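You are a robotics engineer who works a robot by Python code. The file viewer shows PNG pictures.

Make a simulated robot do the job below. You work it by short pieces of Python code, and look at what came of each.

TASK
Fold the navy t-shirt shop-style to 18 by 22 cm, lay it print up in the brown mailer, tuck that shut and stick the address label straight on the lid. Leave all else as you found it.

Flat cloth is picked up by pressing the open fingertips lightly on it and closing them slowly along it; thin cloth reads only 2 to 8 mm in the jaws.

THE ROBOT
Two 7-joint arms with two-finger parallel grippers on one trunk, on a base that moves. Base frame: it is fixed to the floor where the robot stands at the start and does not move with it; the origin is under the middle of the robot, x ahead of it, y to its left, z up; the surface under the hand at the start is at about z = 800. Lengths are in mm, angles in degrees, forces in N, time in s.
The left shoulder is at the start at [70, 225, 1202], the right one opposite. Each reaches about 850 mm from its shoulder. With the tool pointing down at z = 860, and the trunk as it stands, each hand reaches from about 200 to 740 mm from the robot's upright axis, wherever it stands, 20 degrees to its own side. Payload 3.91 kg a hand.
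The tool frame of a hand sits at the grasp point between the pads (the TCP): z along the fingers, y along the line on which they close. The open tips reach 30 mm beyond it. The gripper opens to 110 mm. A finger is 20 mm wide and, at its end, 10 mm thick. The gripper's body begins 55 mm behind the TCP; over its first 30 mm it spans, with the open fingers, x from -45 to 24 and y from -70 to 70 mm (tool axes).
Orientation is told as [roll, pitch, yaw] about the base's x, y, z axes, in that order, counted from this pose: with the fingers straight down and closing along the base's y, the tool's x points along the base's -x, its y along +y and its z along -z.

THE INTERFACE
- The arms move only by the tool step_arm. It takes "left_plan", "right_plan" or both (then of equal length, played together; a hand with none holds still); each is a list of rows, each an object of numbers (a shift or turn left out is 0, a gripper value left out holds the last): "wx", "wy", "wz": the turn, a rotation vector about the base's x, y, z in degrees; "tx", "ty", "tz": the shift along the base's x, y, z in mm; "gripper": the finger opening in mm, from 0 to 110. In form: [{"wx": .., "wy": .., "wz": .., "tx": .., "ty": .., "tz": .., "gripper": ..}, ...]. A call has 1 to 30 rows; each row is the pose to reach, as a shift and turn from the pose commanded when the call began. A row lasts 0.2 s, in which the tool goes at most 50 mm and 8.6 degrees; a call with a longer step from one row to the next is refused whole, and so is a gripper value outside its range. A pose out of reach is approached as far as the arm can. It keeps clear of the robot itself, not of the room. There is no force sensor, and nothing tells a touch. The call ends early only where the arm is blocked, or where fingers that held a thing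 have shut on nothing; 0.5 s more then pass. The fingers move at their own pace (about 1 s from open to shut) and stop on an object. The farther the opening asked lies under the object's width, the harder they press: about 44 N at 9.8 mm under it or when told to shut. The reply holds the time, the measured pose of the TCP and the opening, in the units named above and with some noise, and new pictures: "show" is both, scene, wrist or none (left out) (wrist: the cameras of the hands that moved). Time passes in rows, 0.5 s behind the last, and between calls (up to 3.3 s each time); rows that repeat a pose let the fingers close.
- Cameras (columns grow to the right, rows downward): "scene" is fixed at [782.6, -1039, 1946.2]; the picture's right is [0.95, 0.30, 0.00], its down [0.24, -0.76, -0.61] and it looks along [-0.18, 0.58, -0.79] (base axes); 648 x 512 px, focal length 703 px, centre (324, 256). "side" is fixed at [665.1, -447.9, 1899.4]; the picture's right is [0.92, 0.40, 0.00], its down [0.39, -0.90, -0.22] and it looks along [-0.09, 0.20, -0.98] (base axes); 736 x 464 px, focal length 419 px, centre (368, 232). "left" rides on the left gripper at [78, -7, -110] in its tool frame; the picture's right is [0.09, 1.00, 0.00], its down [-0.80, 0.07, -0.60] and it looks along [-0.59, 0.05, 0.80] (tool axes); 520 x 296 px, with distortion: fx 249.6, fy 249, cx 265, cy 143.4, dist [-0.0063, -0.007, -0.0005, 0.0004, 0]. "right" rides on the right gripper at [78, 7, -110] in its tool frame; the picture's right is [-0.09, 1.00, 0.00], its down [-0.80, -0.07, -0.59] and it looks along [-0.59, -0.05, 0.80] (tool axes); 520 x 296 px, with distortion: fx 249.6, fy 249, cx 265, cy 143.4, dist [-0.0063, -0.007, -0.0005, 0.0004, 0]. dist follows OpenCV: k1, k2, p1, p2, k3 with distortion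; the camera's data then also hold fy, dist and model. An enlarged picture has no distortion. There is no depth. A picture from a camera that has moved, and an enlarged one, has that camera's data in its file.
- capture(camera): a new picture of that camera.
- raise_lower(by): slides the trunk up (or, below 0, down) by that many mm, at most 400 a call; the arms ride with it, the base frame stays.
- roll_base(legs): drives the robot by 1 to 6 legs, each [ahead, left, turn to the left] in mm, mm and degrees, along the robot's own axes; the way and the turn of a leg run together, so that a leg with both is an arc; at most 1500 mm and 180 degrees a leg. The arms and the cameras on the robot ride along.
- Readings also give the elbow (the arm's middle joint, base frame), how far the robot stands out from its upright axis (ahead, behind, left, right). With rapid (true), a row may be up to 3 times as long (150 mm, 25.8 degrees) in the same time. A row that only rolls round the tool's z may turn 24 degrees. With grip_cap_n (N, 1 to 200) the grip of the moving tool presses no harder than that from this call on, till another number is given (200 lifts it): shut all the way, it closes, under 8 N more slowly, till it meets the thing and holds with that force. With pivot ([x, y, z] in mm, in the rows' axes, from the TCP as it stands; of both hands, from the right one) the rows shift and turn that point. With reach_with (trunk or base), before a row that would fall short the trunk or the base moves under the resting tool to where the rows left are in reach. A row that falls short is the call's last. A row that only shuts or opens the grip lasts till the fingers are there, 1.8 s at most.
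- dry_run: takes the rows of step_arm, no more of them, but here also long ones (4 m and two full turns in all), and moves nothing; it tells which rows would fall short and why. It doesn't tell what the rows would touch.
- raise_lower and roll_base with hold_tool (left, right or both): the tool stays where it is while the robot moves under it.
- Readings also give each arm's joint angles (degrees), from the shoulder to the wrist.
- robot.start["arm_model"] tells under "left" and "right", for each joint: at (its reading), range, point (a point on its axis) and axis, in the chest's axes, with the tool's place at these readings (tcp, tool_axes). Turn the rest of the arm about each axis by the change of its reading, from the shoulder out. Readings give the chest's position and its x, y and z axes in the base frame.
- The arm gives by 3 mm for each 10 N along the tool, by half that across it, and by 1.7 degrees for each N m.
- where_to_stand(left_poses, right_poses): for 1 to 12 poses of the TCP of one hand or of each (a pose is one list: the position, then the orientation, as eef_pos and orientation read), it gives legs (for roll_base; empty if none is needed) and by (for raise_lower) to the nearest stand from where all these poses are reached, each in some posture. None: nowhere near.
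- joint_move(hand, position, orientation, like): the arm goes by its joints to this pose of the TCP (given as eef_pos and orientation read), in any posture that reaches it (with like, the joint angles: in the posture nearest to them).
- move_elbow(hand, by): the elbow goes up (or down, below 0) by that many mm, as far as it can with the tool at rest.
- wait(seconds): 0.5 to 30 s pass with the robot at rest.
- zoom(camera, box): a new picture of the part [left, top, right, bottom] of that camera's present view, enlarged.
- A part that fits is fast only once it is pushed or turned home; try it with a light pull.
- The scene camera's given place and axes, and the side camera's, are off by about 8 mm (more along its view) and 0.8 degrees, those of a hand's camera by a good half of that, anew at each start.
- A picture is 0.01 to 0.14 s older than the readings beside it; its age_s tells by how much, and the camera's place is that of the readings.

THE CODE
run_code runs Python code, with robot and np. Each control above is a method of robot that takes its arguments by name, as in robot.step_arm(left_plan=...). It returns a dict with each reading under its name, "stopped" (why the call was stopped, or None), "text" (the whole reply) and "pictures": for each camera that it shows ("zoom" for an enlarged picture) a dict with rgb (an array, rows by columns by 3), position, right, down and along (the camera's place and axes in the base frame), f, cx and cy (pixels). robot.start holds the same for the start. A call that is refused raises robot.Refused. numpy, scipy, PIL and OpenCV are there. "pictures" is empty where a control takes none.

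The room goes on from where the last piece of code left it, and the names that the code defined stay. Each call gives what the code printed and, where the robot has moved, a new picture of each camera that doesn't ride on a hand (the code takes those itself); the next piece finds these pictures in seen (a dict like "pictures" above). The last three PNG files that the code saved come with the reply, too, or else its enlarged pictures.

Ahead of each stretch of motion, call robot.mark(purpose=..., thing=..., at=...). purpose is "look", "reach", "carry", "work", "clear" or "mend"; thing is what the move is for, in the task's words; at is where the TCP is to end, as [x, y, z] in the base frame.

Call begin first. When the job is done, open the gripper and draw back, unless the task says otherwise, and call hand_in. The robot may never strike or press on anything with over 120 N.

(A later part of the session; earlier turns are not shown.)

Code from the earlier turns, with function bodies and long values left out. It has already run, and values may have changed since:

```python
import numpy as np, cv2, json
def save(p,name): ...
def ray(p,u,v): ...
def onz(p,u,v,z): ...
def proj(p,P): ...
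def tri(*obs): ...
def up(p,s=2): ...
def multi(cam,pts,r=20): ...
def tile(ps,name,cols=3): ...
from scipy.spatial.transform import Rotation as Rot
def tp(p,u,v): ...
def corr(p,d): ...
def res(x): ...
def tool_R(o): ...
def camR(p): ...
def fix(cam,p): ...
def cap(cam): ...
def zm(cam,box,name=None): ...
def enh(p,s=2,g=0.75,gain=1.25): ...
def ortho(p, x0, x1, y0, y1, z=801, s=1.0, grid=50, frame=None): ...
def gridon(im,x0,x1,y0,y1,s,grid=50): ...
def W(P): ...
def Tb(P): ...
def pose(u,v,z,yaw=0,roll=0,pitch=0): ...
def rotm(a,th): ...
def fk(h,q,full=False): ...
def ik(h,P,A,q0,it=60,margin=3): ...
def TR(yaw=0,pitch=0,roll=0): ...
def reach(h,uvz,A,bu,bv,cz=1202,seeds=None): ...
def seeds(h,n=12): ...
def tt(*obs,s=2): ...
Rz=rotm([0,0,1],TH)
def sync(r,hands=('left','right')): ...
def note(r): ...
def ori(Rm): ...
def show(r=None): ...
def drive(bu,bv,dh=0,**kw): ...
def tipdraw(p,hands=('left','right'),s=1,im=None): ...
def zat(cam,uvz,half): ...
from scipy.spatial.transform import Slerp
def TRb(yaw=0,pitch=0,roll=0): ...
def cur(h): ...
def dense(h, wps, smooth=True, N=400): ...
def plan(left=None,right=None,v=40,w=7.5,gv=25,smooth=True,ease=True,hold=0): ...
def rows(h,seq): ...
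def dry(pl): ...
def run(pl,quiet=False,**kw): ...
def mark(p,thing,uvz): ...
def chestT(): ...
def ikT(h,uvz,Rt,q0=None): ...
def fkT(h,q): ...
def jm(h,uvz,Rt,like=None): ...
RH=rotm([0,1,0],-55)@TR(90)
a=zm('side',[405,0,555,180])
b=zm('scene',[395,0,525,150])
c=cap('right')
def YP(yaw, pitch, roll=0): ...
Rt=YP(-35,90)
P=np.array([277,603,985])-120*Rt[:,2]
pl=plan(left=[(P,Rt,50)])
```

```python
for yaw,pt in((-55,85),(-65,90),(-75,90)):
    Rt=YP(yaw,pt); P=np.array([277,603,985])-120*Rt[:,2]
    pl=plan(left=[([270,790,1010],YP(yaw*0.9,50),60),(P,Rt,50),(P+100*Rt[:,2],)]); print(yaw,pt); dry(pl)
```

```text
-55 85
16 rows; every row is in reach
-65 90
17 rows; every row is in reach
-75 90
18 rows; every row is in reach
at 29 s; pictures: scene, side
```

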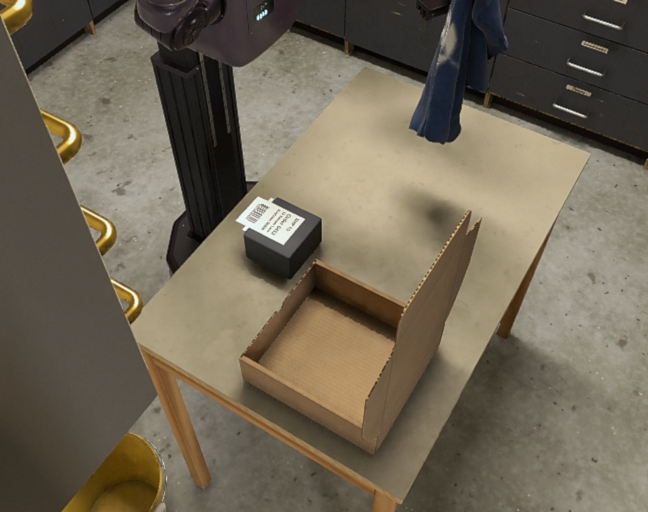

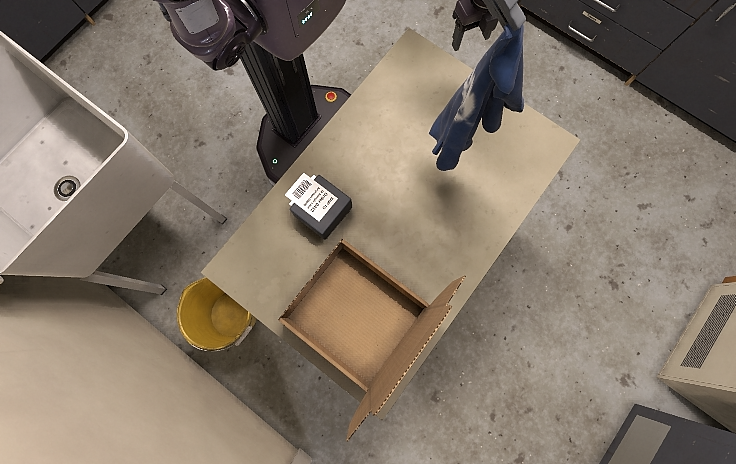

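```python
Rt=YP(-58,88); P=np.array([277,603,985])-125*Rt[:,2]
mark('reach','navy t-shirt hem corner',[272,612,985])
run(plan(left=[([260,800,1010],YP(-52,50),60),(P,Rt,50)]))
note(robot.wait(seconds=3))
l=cap('left'); save(enh(l),'a.png')
l2=zm('left',[120,0,420,200]); save(enh(l2),'b.png')
```

```text
left uvz [209.9 709.1 990.2] rpy [ -8.6 -88.3 -49.2] grip 49.0 q [  73.   74. -122.  131.   30.    8.   56.]
right uvz [ 330.2  600.7 1419.5] rpy [-54.8   0.   89.8] grip 2.3 q [ 162.   12. -111.   83.  -75.   18.   70.]
t 33.1 stopped None base [-199.2  632.5] -0.5 chest z 1201.5
at 36 s; pictures: scene, side, a.png, b.png
```

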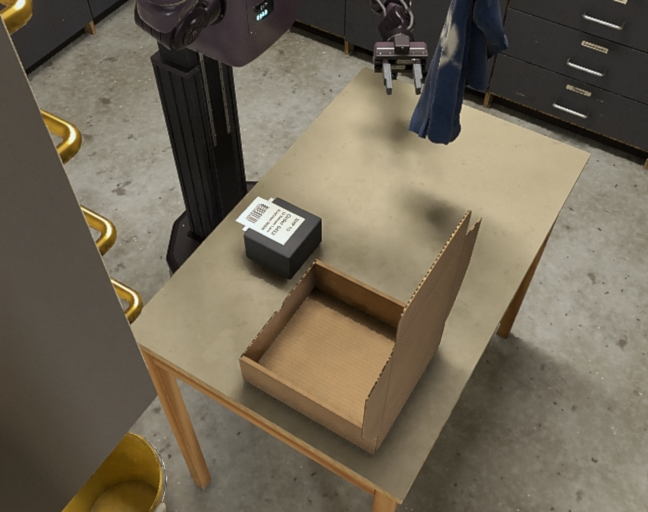

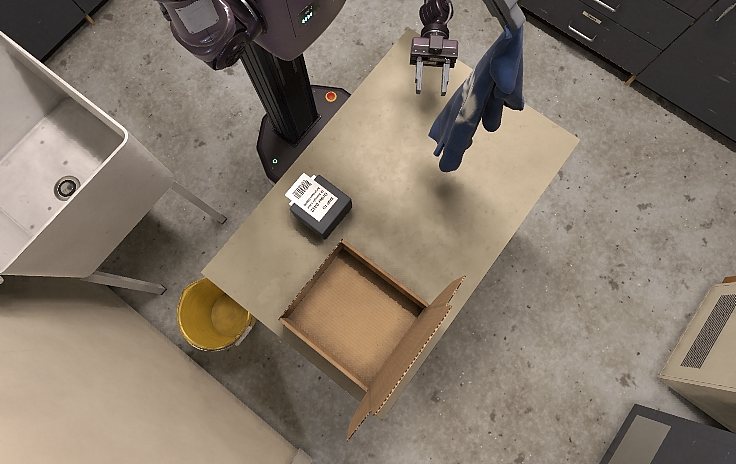

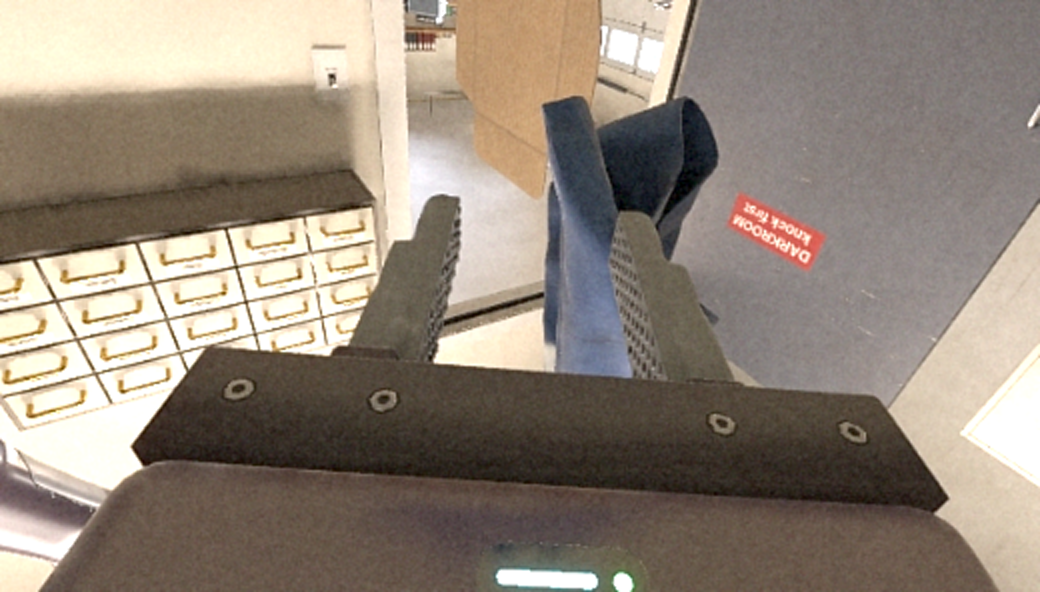

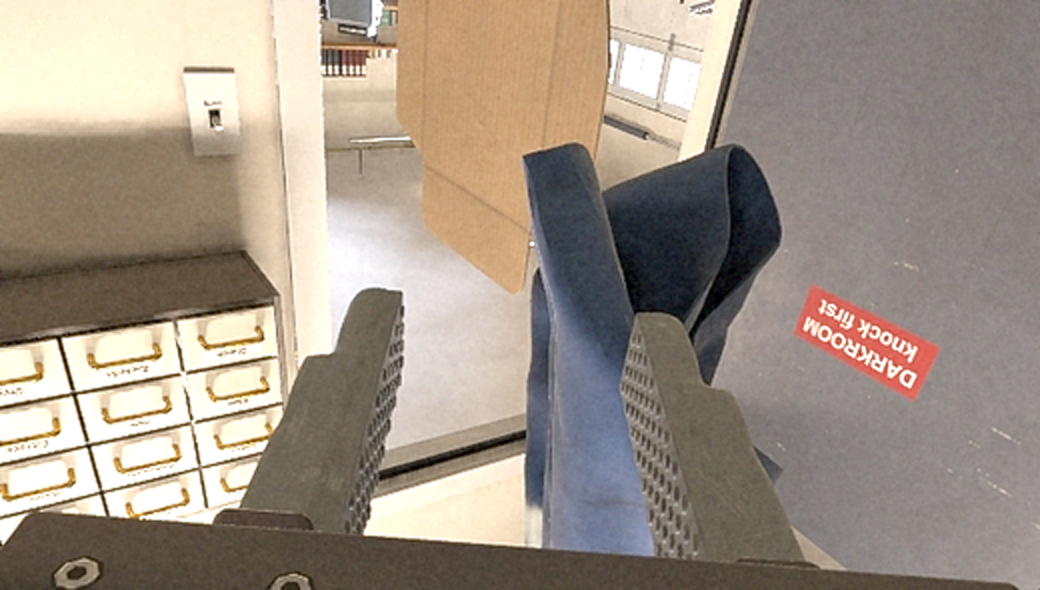

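```python
l2=zm('left',[255,35,375,145]); a=zat('side',[320,590,1000],70); b=zat('scene',[320,590,1000],70)
save(enh(l2,2,0.55,1.3),'a.png'); save(enh(a,2,0.65),'b.png'); save(enh(b,2,0.65),'c.png')
```

```text
at 36 s; pictures: a.png, b.png, c.png
```

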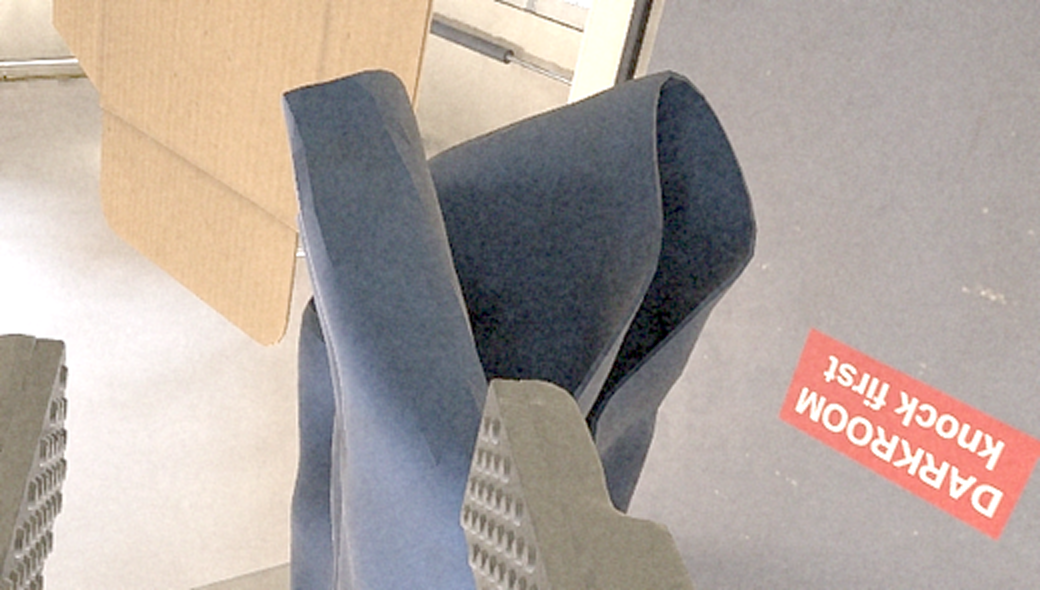

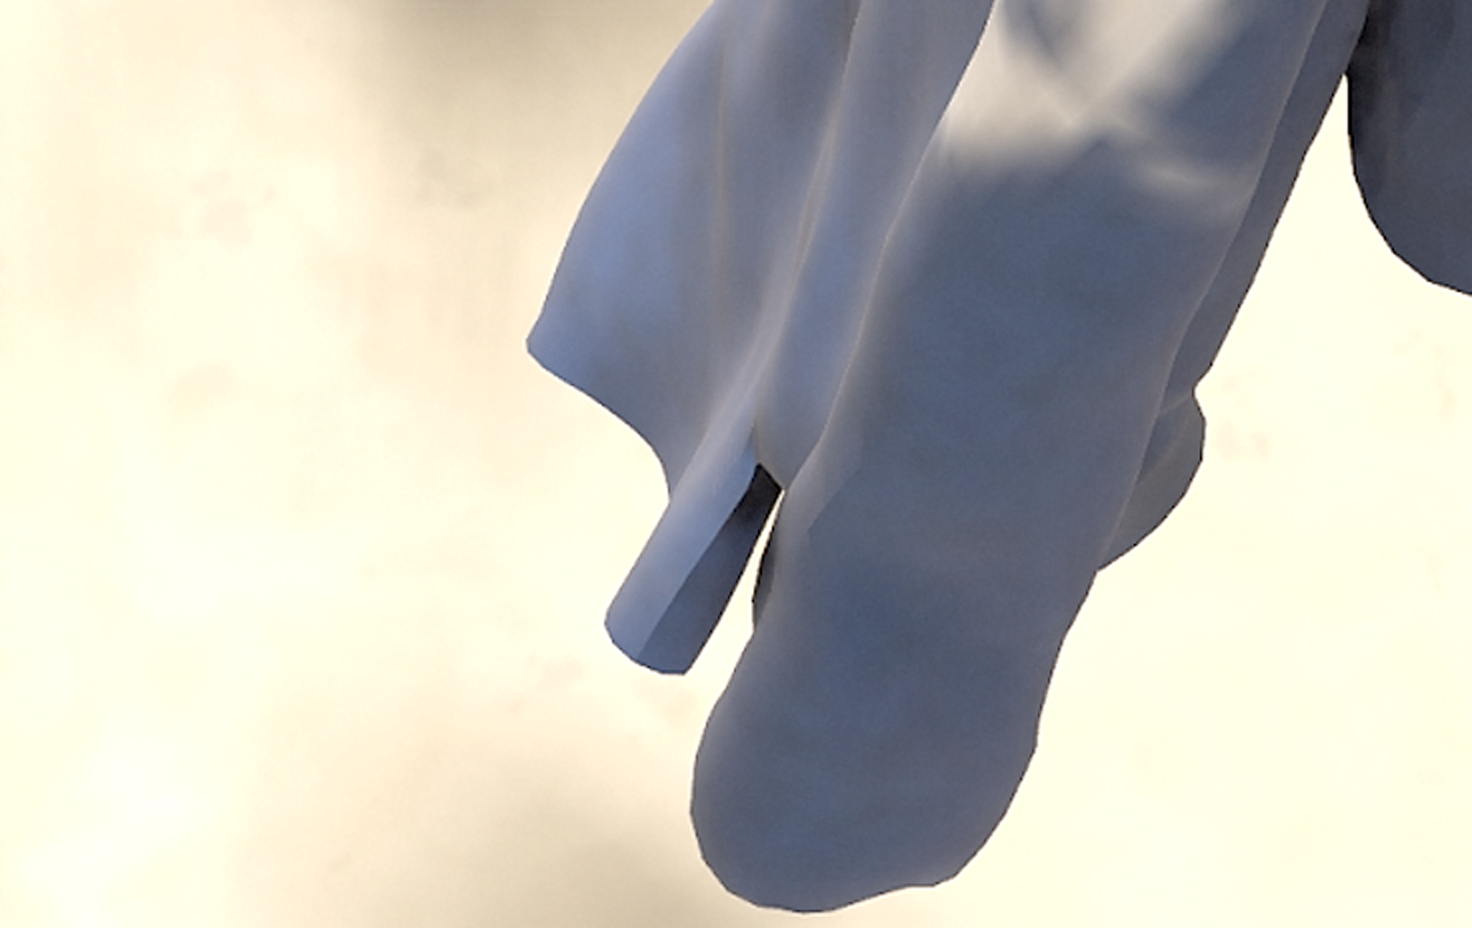

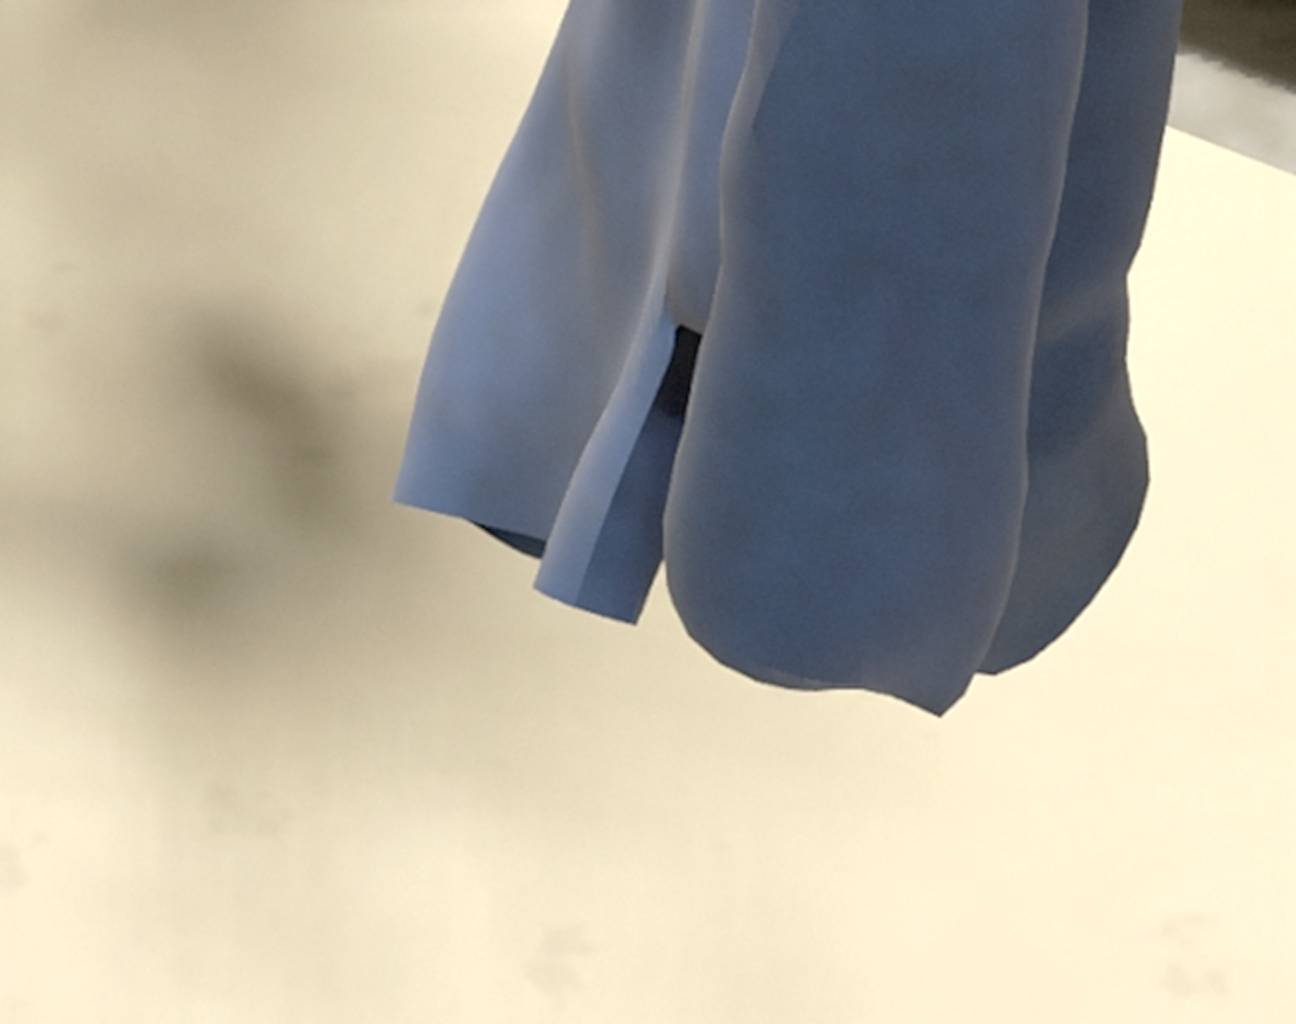

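```python
print('sleeve tip',tt((l2,284,93),(a,527,345),(b,394,498)))
print('sleeve low',tt((l2,380,70),(a,670,495)))
print('armpit',tt((a,757,462),(b,678,325)))
print('underarm',tt((a,640,657),(b,580,605)))
print('hem lobe',tt((l2,755,245),(a,1205,440),(b,1150,480)))
for q in [(1000,675),(975,672),(1040,655),(940,715)]: print('hem corner',q,tt((l2,670,74),(b,*q)))
print('lobe',tt((a,935,885),(b,940,715)), tt((a,810,912),(b,790,690)))
l3=zm('left',[280,60,400,190]); save(enh(l3,2,0.5,1.3),'a.png')
```

```text
sleeve tip (array([279.4, 599.3, 974.8]), [1.3, 0.9, 1.0])
sleeve low (array([310.6, 590.3, 975. ]), [1.3, 1.3])
armpit (array([ 329.3,  565.3, 1056.9]), [0.1, 0.1])
underarm (array([ 329. ,  546.1, 1022.5]), [0.1, 0.1])
hem lobe (array([374.4, 636.4, 998.3]), [1.6, 0.5, 1.9])
hem corner (1000, 675) (array([365.3, 613.4, 972.5]), [1.0, 1.0])
hem corner (975, 672) (array([361.8, 615. , 971.1]), [0.2, 0.2])
hem corner (1040, 655) (array([368.3, 613.9, 974.6]), [3.9, 3.9])
hem corner (940, 715) (array([361.8, 611.1, 969.4]), [3.9, 3.9])
lobe (array([ 384.2,  536.3, 1038.5]), [0.4, 0.4]) (array([ 372.3,  515.2, 1054.1]), [1.7, 1.7])
at 36 s; pictures: a.png
```

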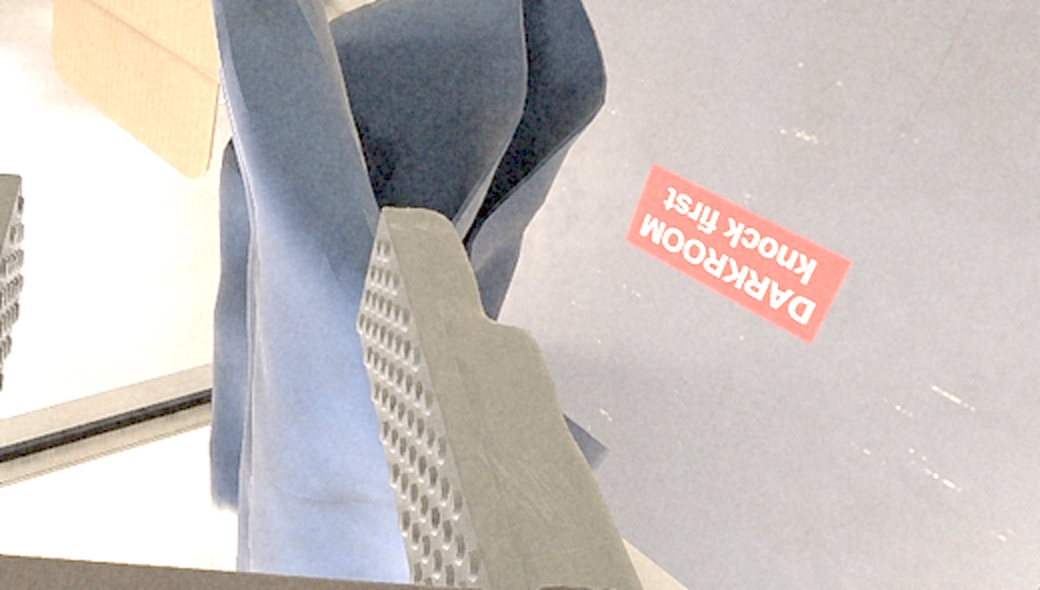

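```python
def onv(p,u,v,vv,s=2):
    o,d=ray(p,u/s,v/s); o=Tb(o); d=Rz.T@d; return o+d*(vv-o[1])/d[1]
print(onv(l2,660,250,630),onv(l2,657,120,620),onv(l2,430,160,580))
Rt=YP(-82,95); G=np.array([360,626,985])
pl=plan(left=[(G-75*Rt[:,2],Rt,50),(G,Rt,50)],v=35); dry(pl)
mark('reach','navy t-shirt hem corner',G)
run(pl)
l2=zm('left',[150,20,390,190]); a=zat('side',[360,620,990],60); b=zat('scene',[360,620,990],60)
save(enh(l2,2,0.55,1.3),'a.png'); save(np.vstack([enh(a,1,0.65)[:,44:692],enh(b,1,0.65)]),'b.png')
```

```text
[ 355.37  630.   1001.26] [356.14 620.   978.47] [334.73 580.   997.2 ]
8 rows; every row is in reach
left uvz [358.6 626.3 985.3] rpy [178.7 -85.1  99.2] grip 49.0 q [  73.   40. -109.   84.   30.   39.   81.]
right uvz [ 330.1  600.6 1419.3] rpy [-54.8   0.   89.8] grip 2.3 q [ 162.   12. -111.   84.  -75.   18.   70.]
t 38.1 stopped None base [-199.2  632.5] -0.5 chest z 1202.0
at 38 s; pictures: scene, side, a.png, b.png
```

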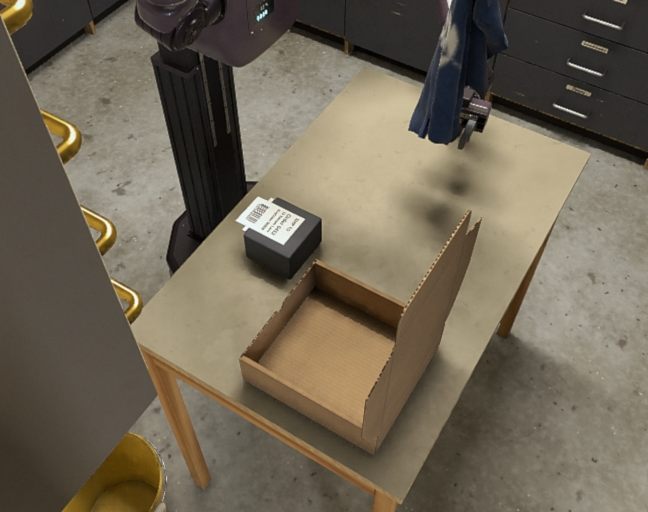

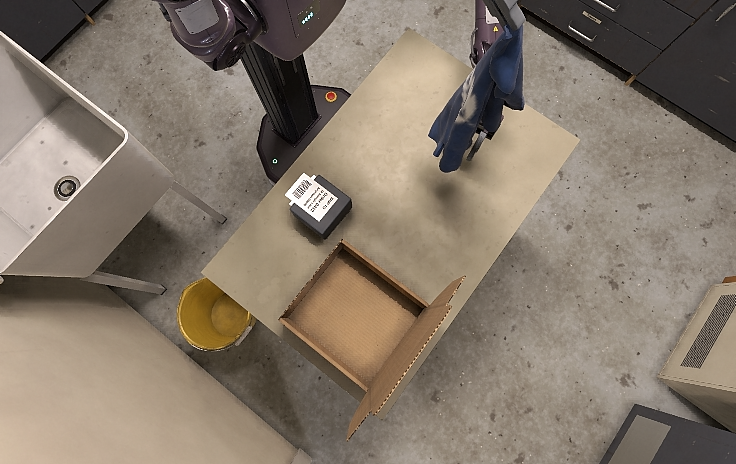

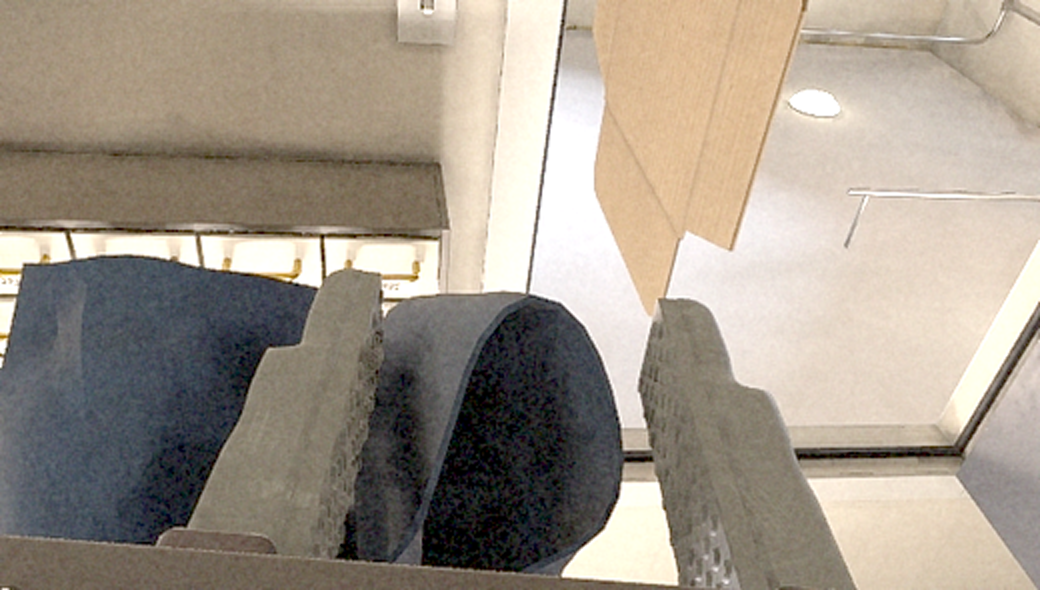

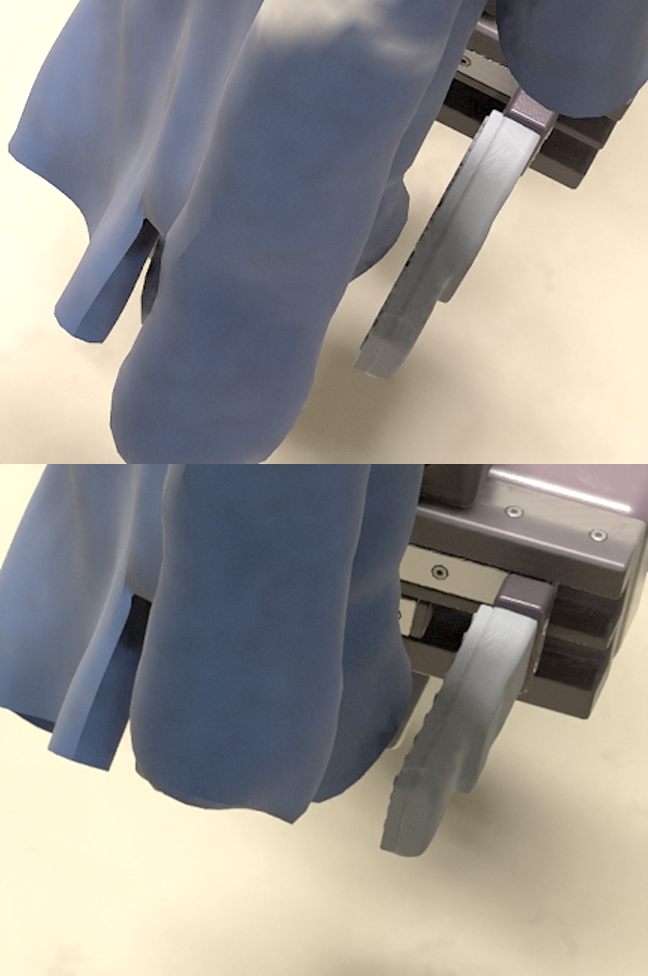

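```python
run(plan(left=[(None,None,0)],gv=14,ease=False,hold=2))
RL=rotm([0,1,0],-50)@TR(-90)
pl=plan(left=[([350,740,1130],rotm([0,1,0],-20)@YP(-88,50)),([320,720,1340],RL)],right=[([320,470,1290],Slerp([0,1],Rot.from_matrix([RH,YP(75,85)]))(0.45).as_matrix()),([300,500,1060],YP(75,85))],v=32,w=6)
dry(pl)
print([round(float(np.linalg.norm(a[0]-b[0]))) for a,b in zip(pl['left'],pl['right'])])
```

```text
left uvz [359.1 626.  985.9] rpy [-177.7  -84.9   95.7] grip 2.5 q [  73.   40. -109.   84.   30.   39.   81.]
right uvz [ 330.1  600.4 1419.6] rpy [-54.8   0.   89.8] grip 2.3 q [ 162.   12. -111.   84.  -75.   18.   70.]
t 41.6 stopped None base [-199.2  632.5] -0.5 chest z 1202.0
19 rows; every row is in reach
[427, 408, 393, 379, 368, 356, 342, 326, 307, 291, 279, 270, 267, 271, 281, 298, 321, 346, 357]
at 42 s; pictures: scene, side
```

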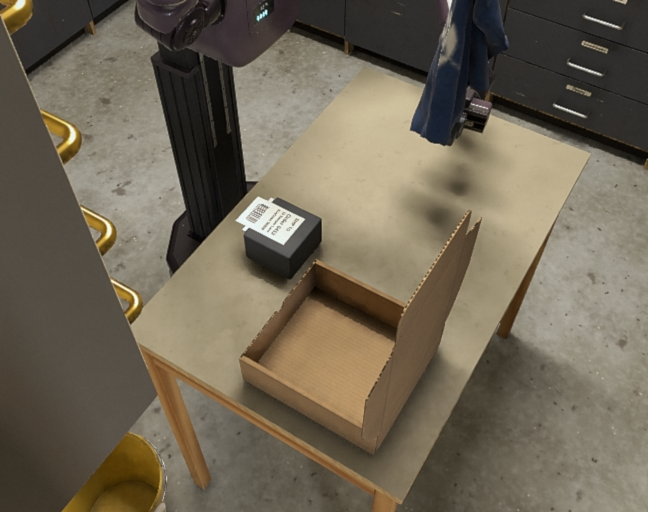

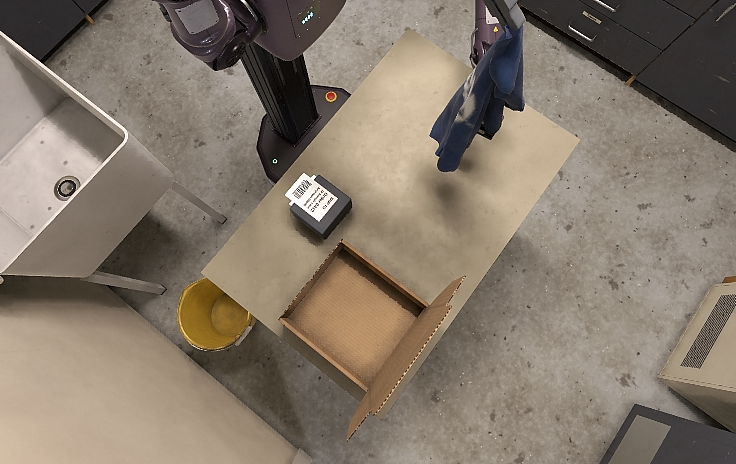

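```python
mark('work','navy t-shirt: hang it from the hem corner',[320,720,1340])
run(pl)
a=zat('side',[320,620,1130],210); b=zat('scene',[320,620,1080],230)
save(enh(a,2,0.7),'a.png'); save(enh(b,2,0.7),'b.png'); save(np.vstack([enh(cap('right'),2,0.7),enh(cap('left'),2,0.7)]),'c.png')
```

```text
left uvz [ 318.5  721.1 1340.5] rpy [ 49.9   0.1 -90. ] grip 2.5 q [ 159.   26. -111.  102.  -74.   14.   75.]
right uvz [ 300.8  500.  1059.7] rpy [  3.2 -84.8  71.7] grip 2.3 q [  97.   73. -120.  111.   11.   38.   78.]
t 46.8 stopped None base [-199.2  632.5] -0.5 chest z 1202.6
at 49 s; pictures: scene, side, a.png, b.png, c.png
```

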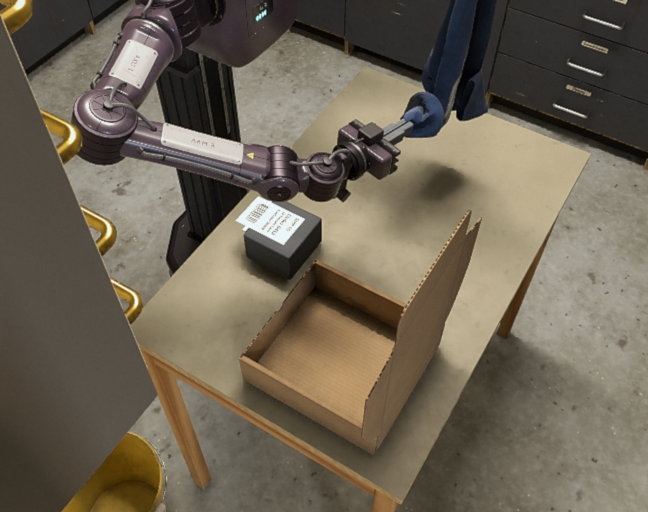

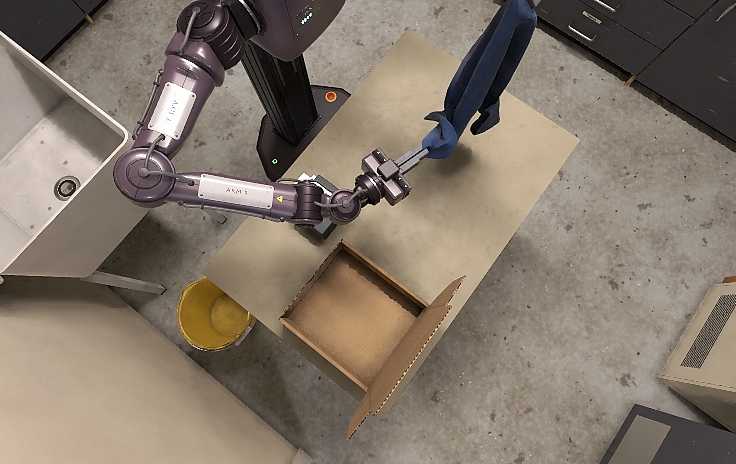

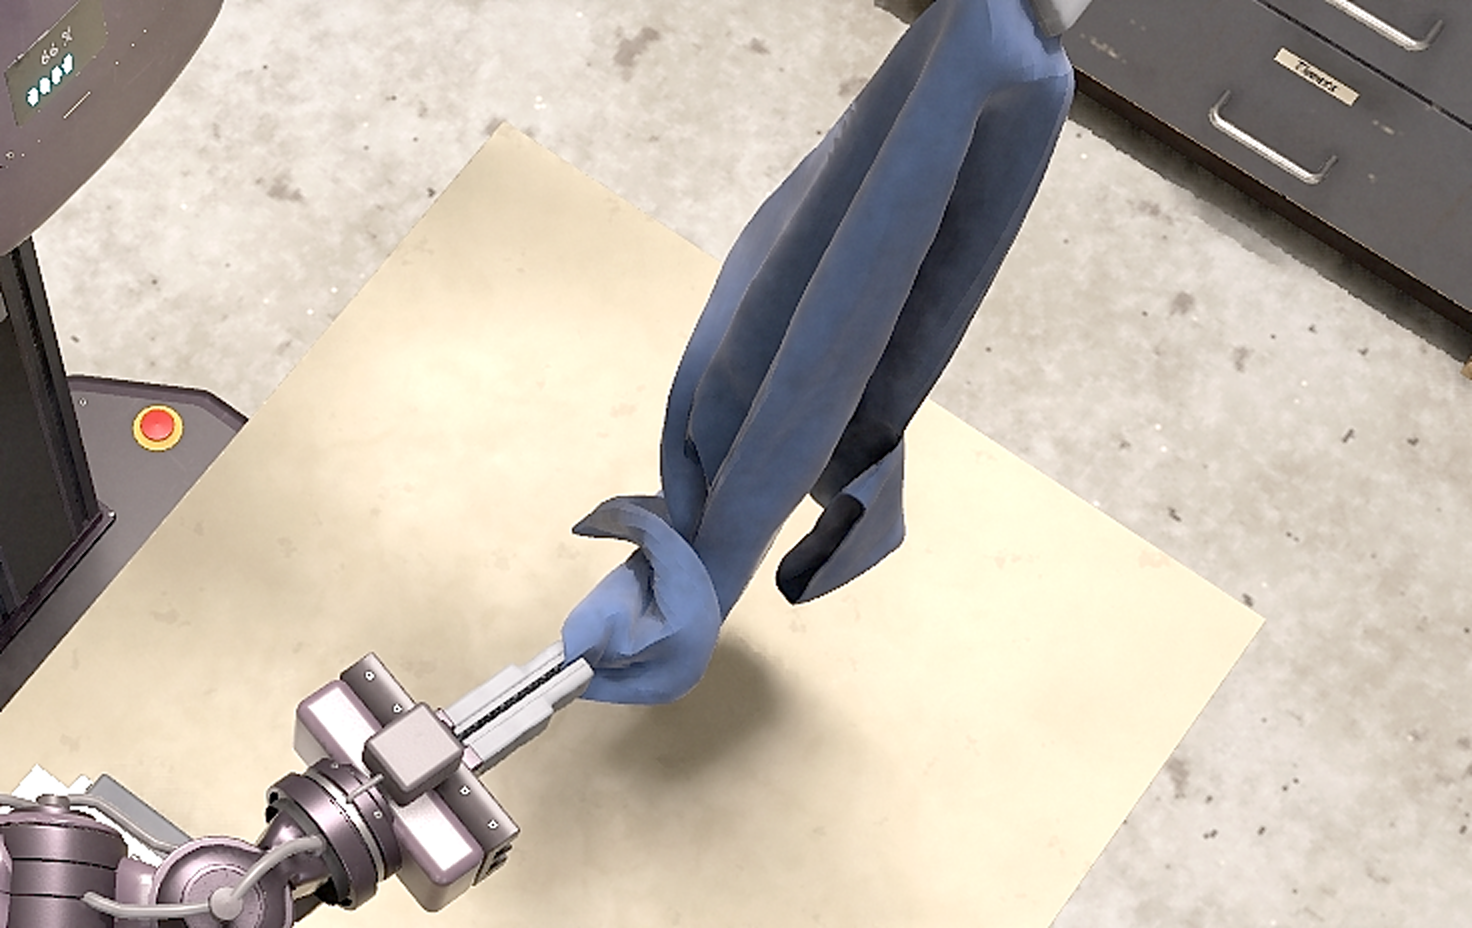

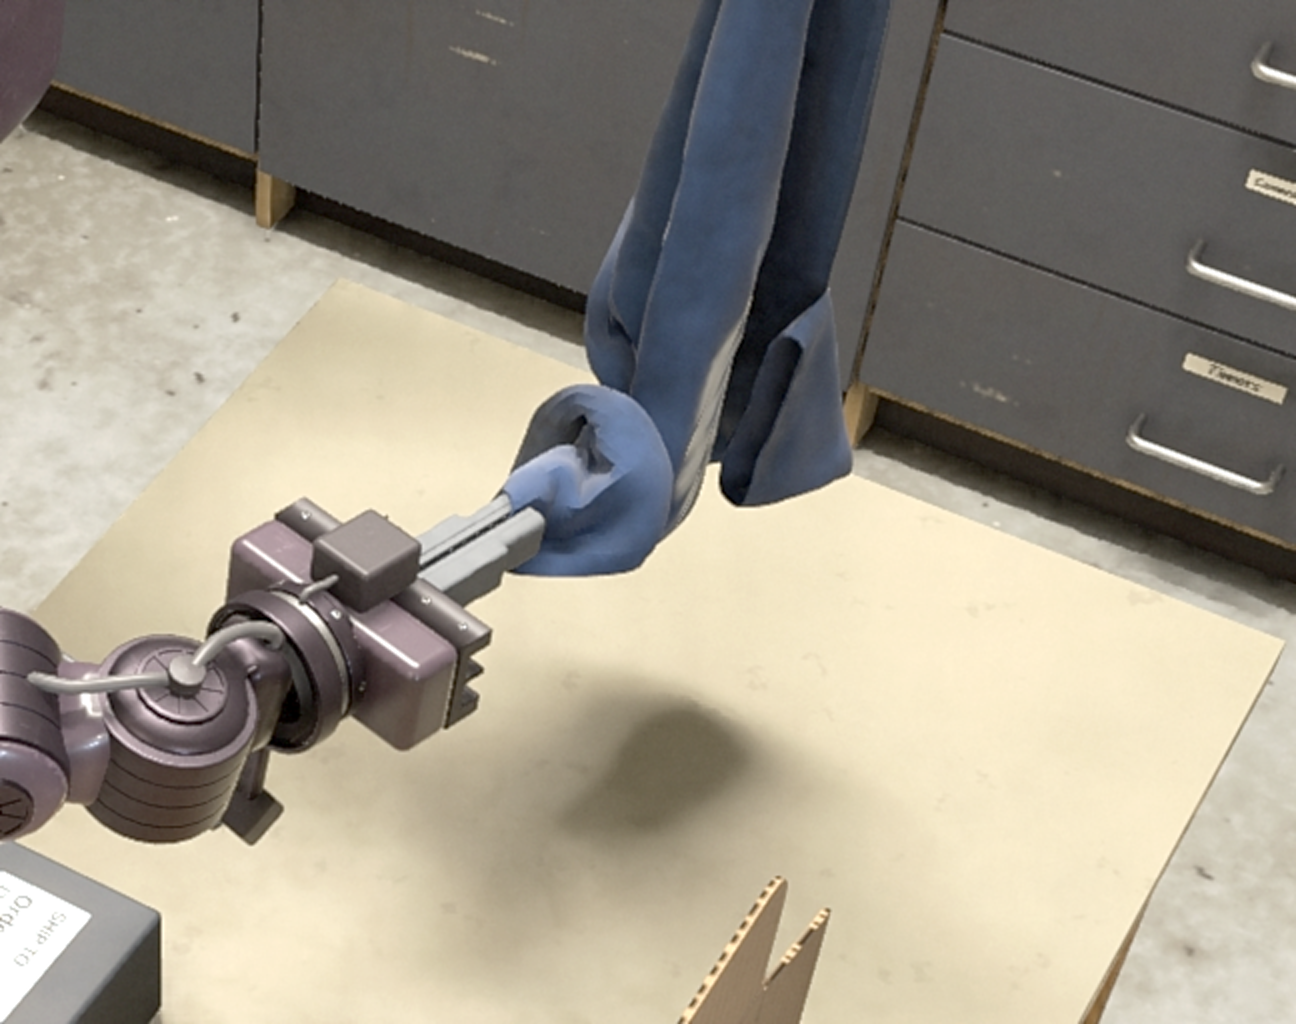

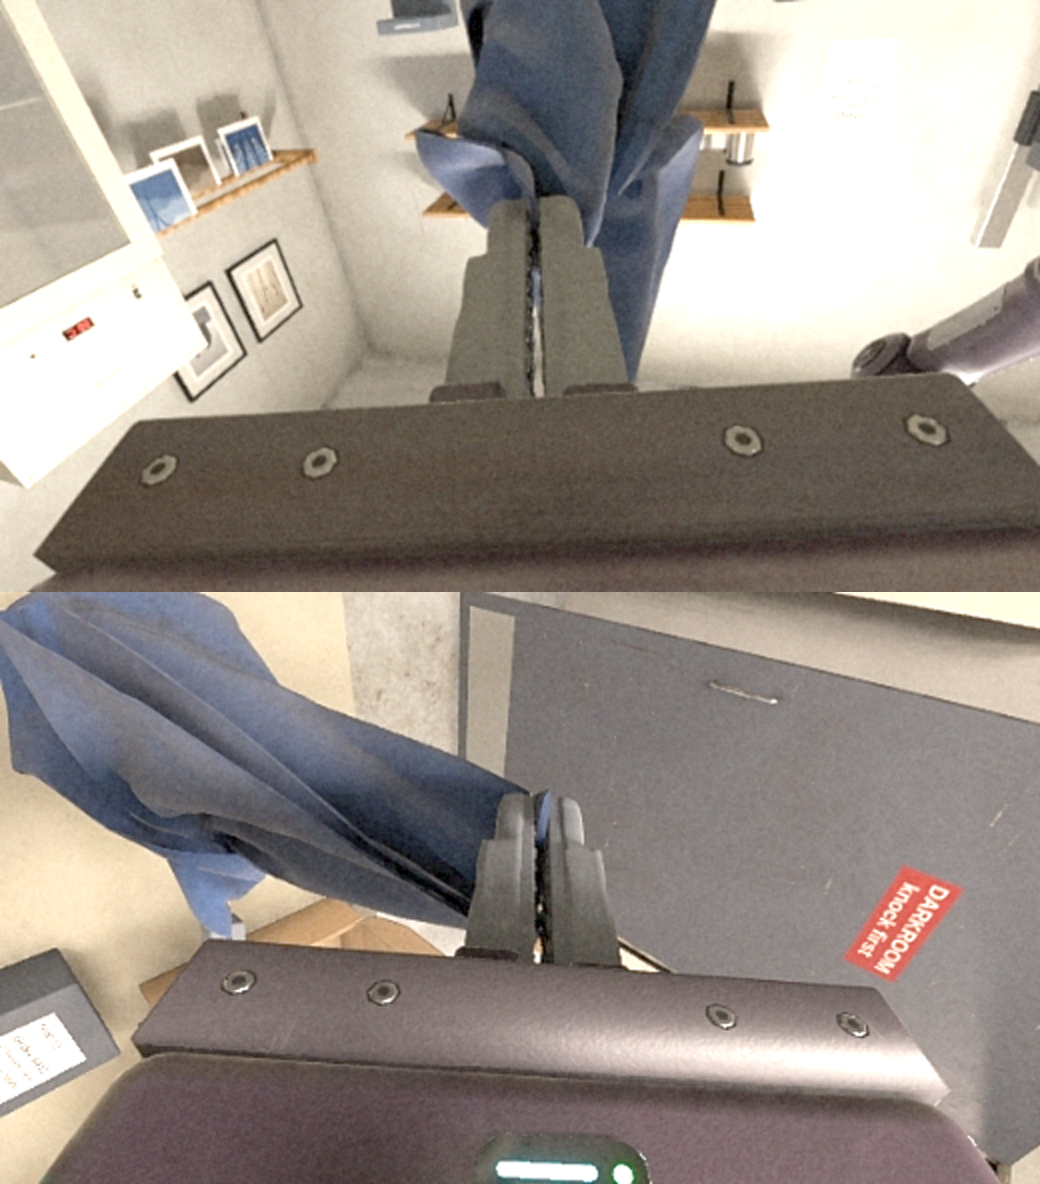

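```python
show()
mark('clear','navy t-shirt sleeve',[300,500,1060])
run(plan(right=[(None,None,50)],gv=25,ease=False,hold=1))
note(robot.wait(seconds=5))
a=zat('side',[320,690,1100],190); b=zat('scene',[320,690,1050],220); r1=zm('right',[150,0,390,180])
save(enh(a,2,0.7),'a.png'); save(enh(b,2,0.7),'b.png'); save(np.vstack([enh(r1,2,0.6),enh(cap('left'),2,0.7)]),'c.png')
```

```text
left uvz [ 318.5  721.1 1340.5] rpy [ 49.9   0.1 -90. ] grip 2.5 q [ 159.   26. -111.  102.  -74.   14.   75.]
right uvz [ 300.8  500.  1059.7] rpy [  3.2 -84.8  71.7] grip 2.3 q [  97.   73. -120.  111.   11.   38.   78.]
t 46.8 stopped None base [-199.2  632.5] -0.5 chest z 1202.6
left uvz [ 318.5  720.6 1340.7] rpy [ 49.9   0.1 -90. ] grip 2.5 q [ 159.   26. -111.  102.  -74.   14.   75.]
right uvz [ 300.7  499.5 1060.2] rpy [  5.6 -85.   69.3] grip 50.4 q [  97.   73. -120.  111.   11.   38.   78.]
t 51.1 stopped None base [-199.2  632.5] -0.5 chest z 1202.6
at 56 s; pictures: scene, side, a.png, b.png, c.png
```

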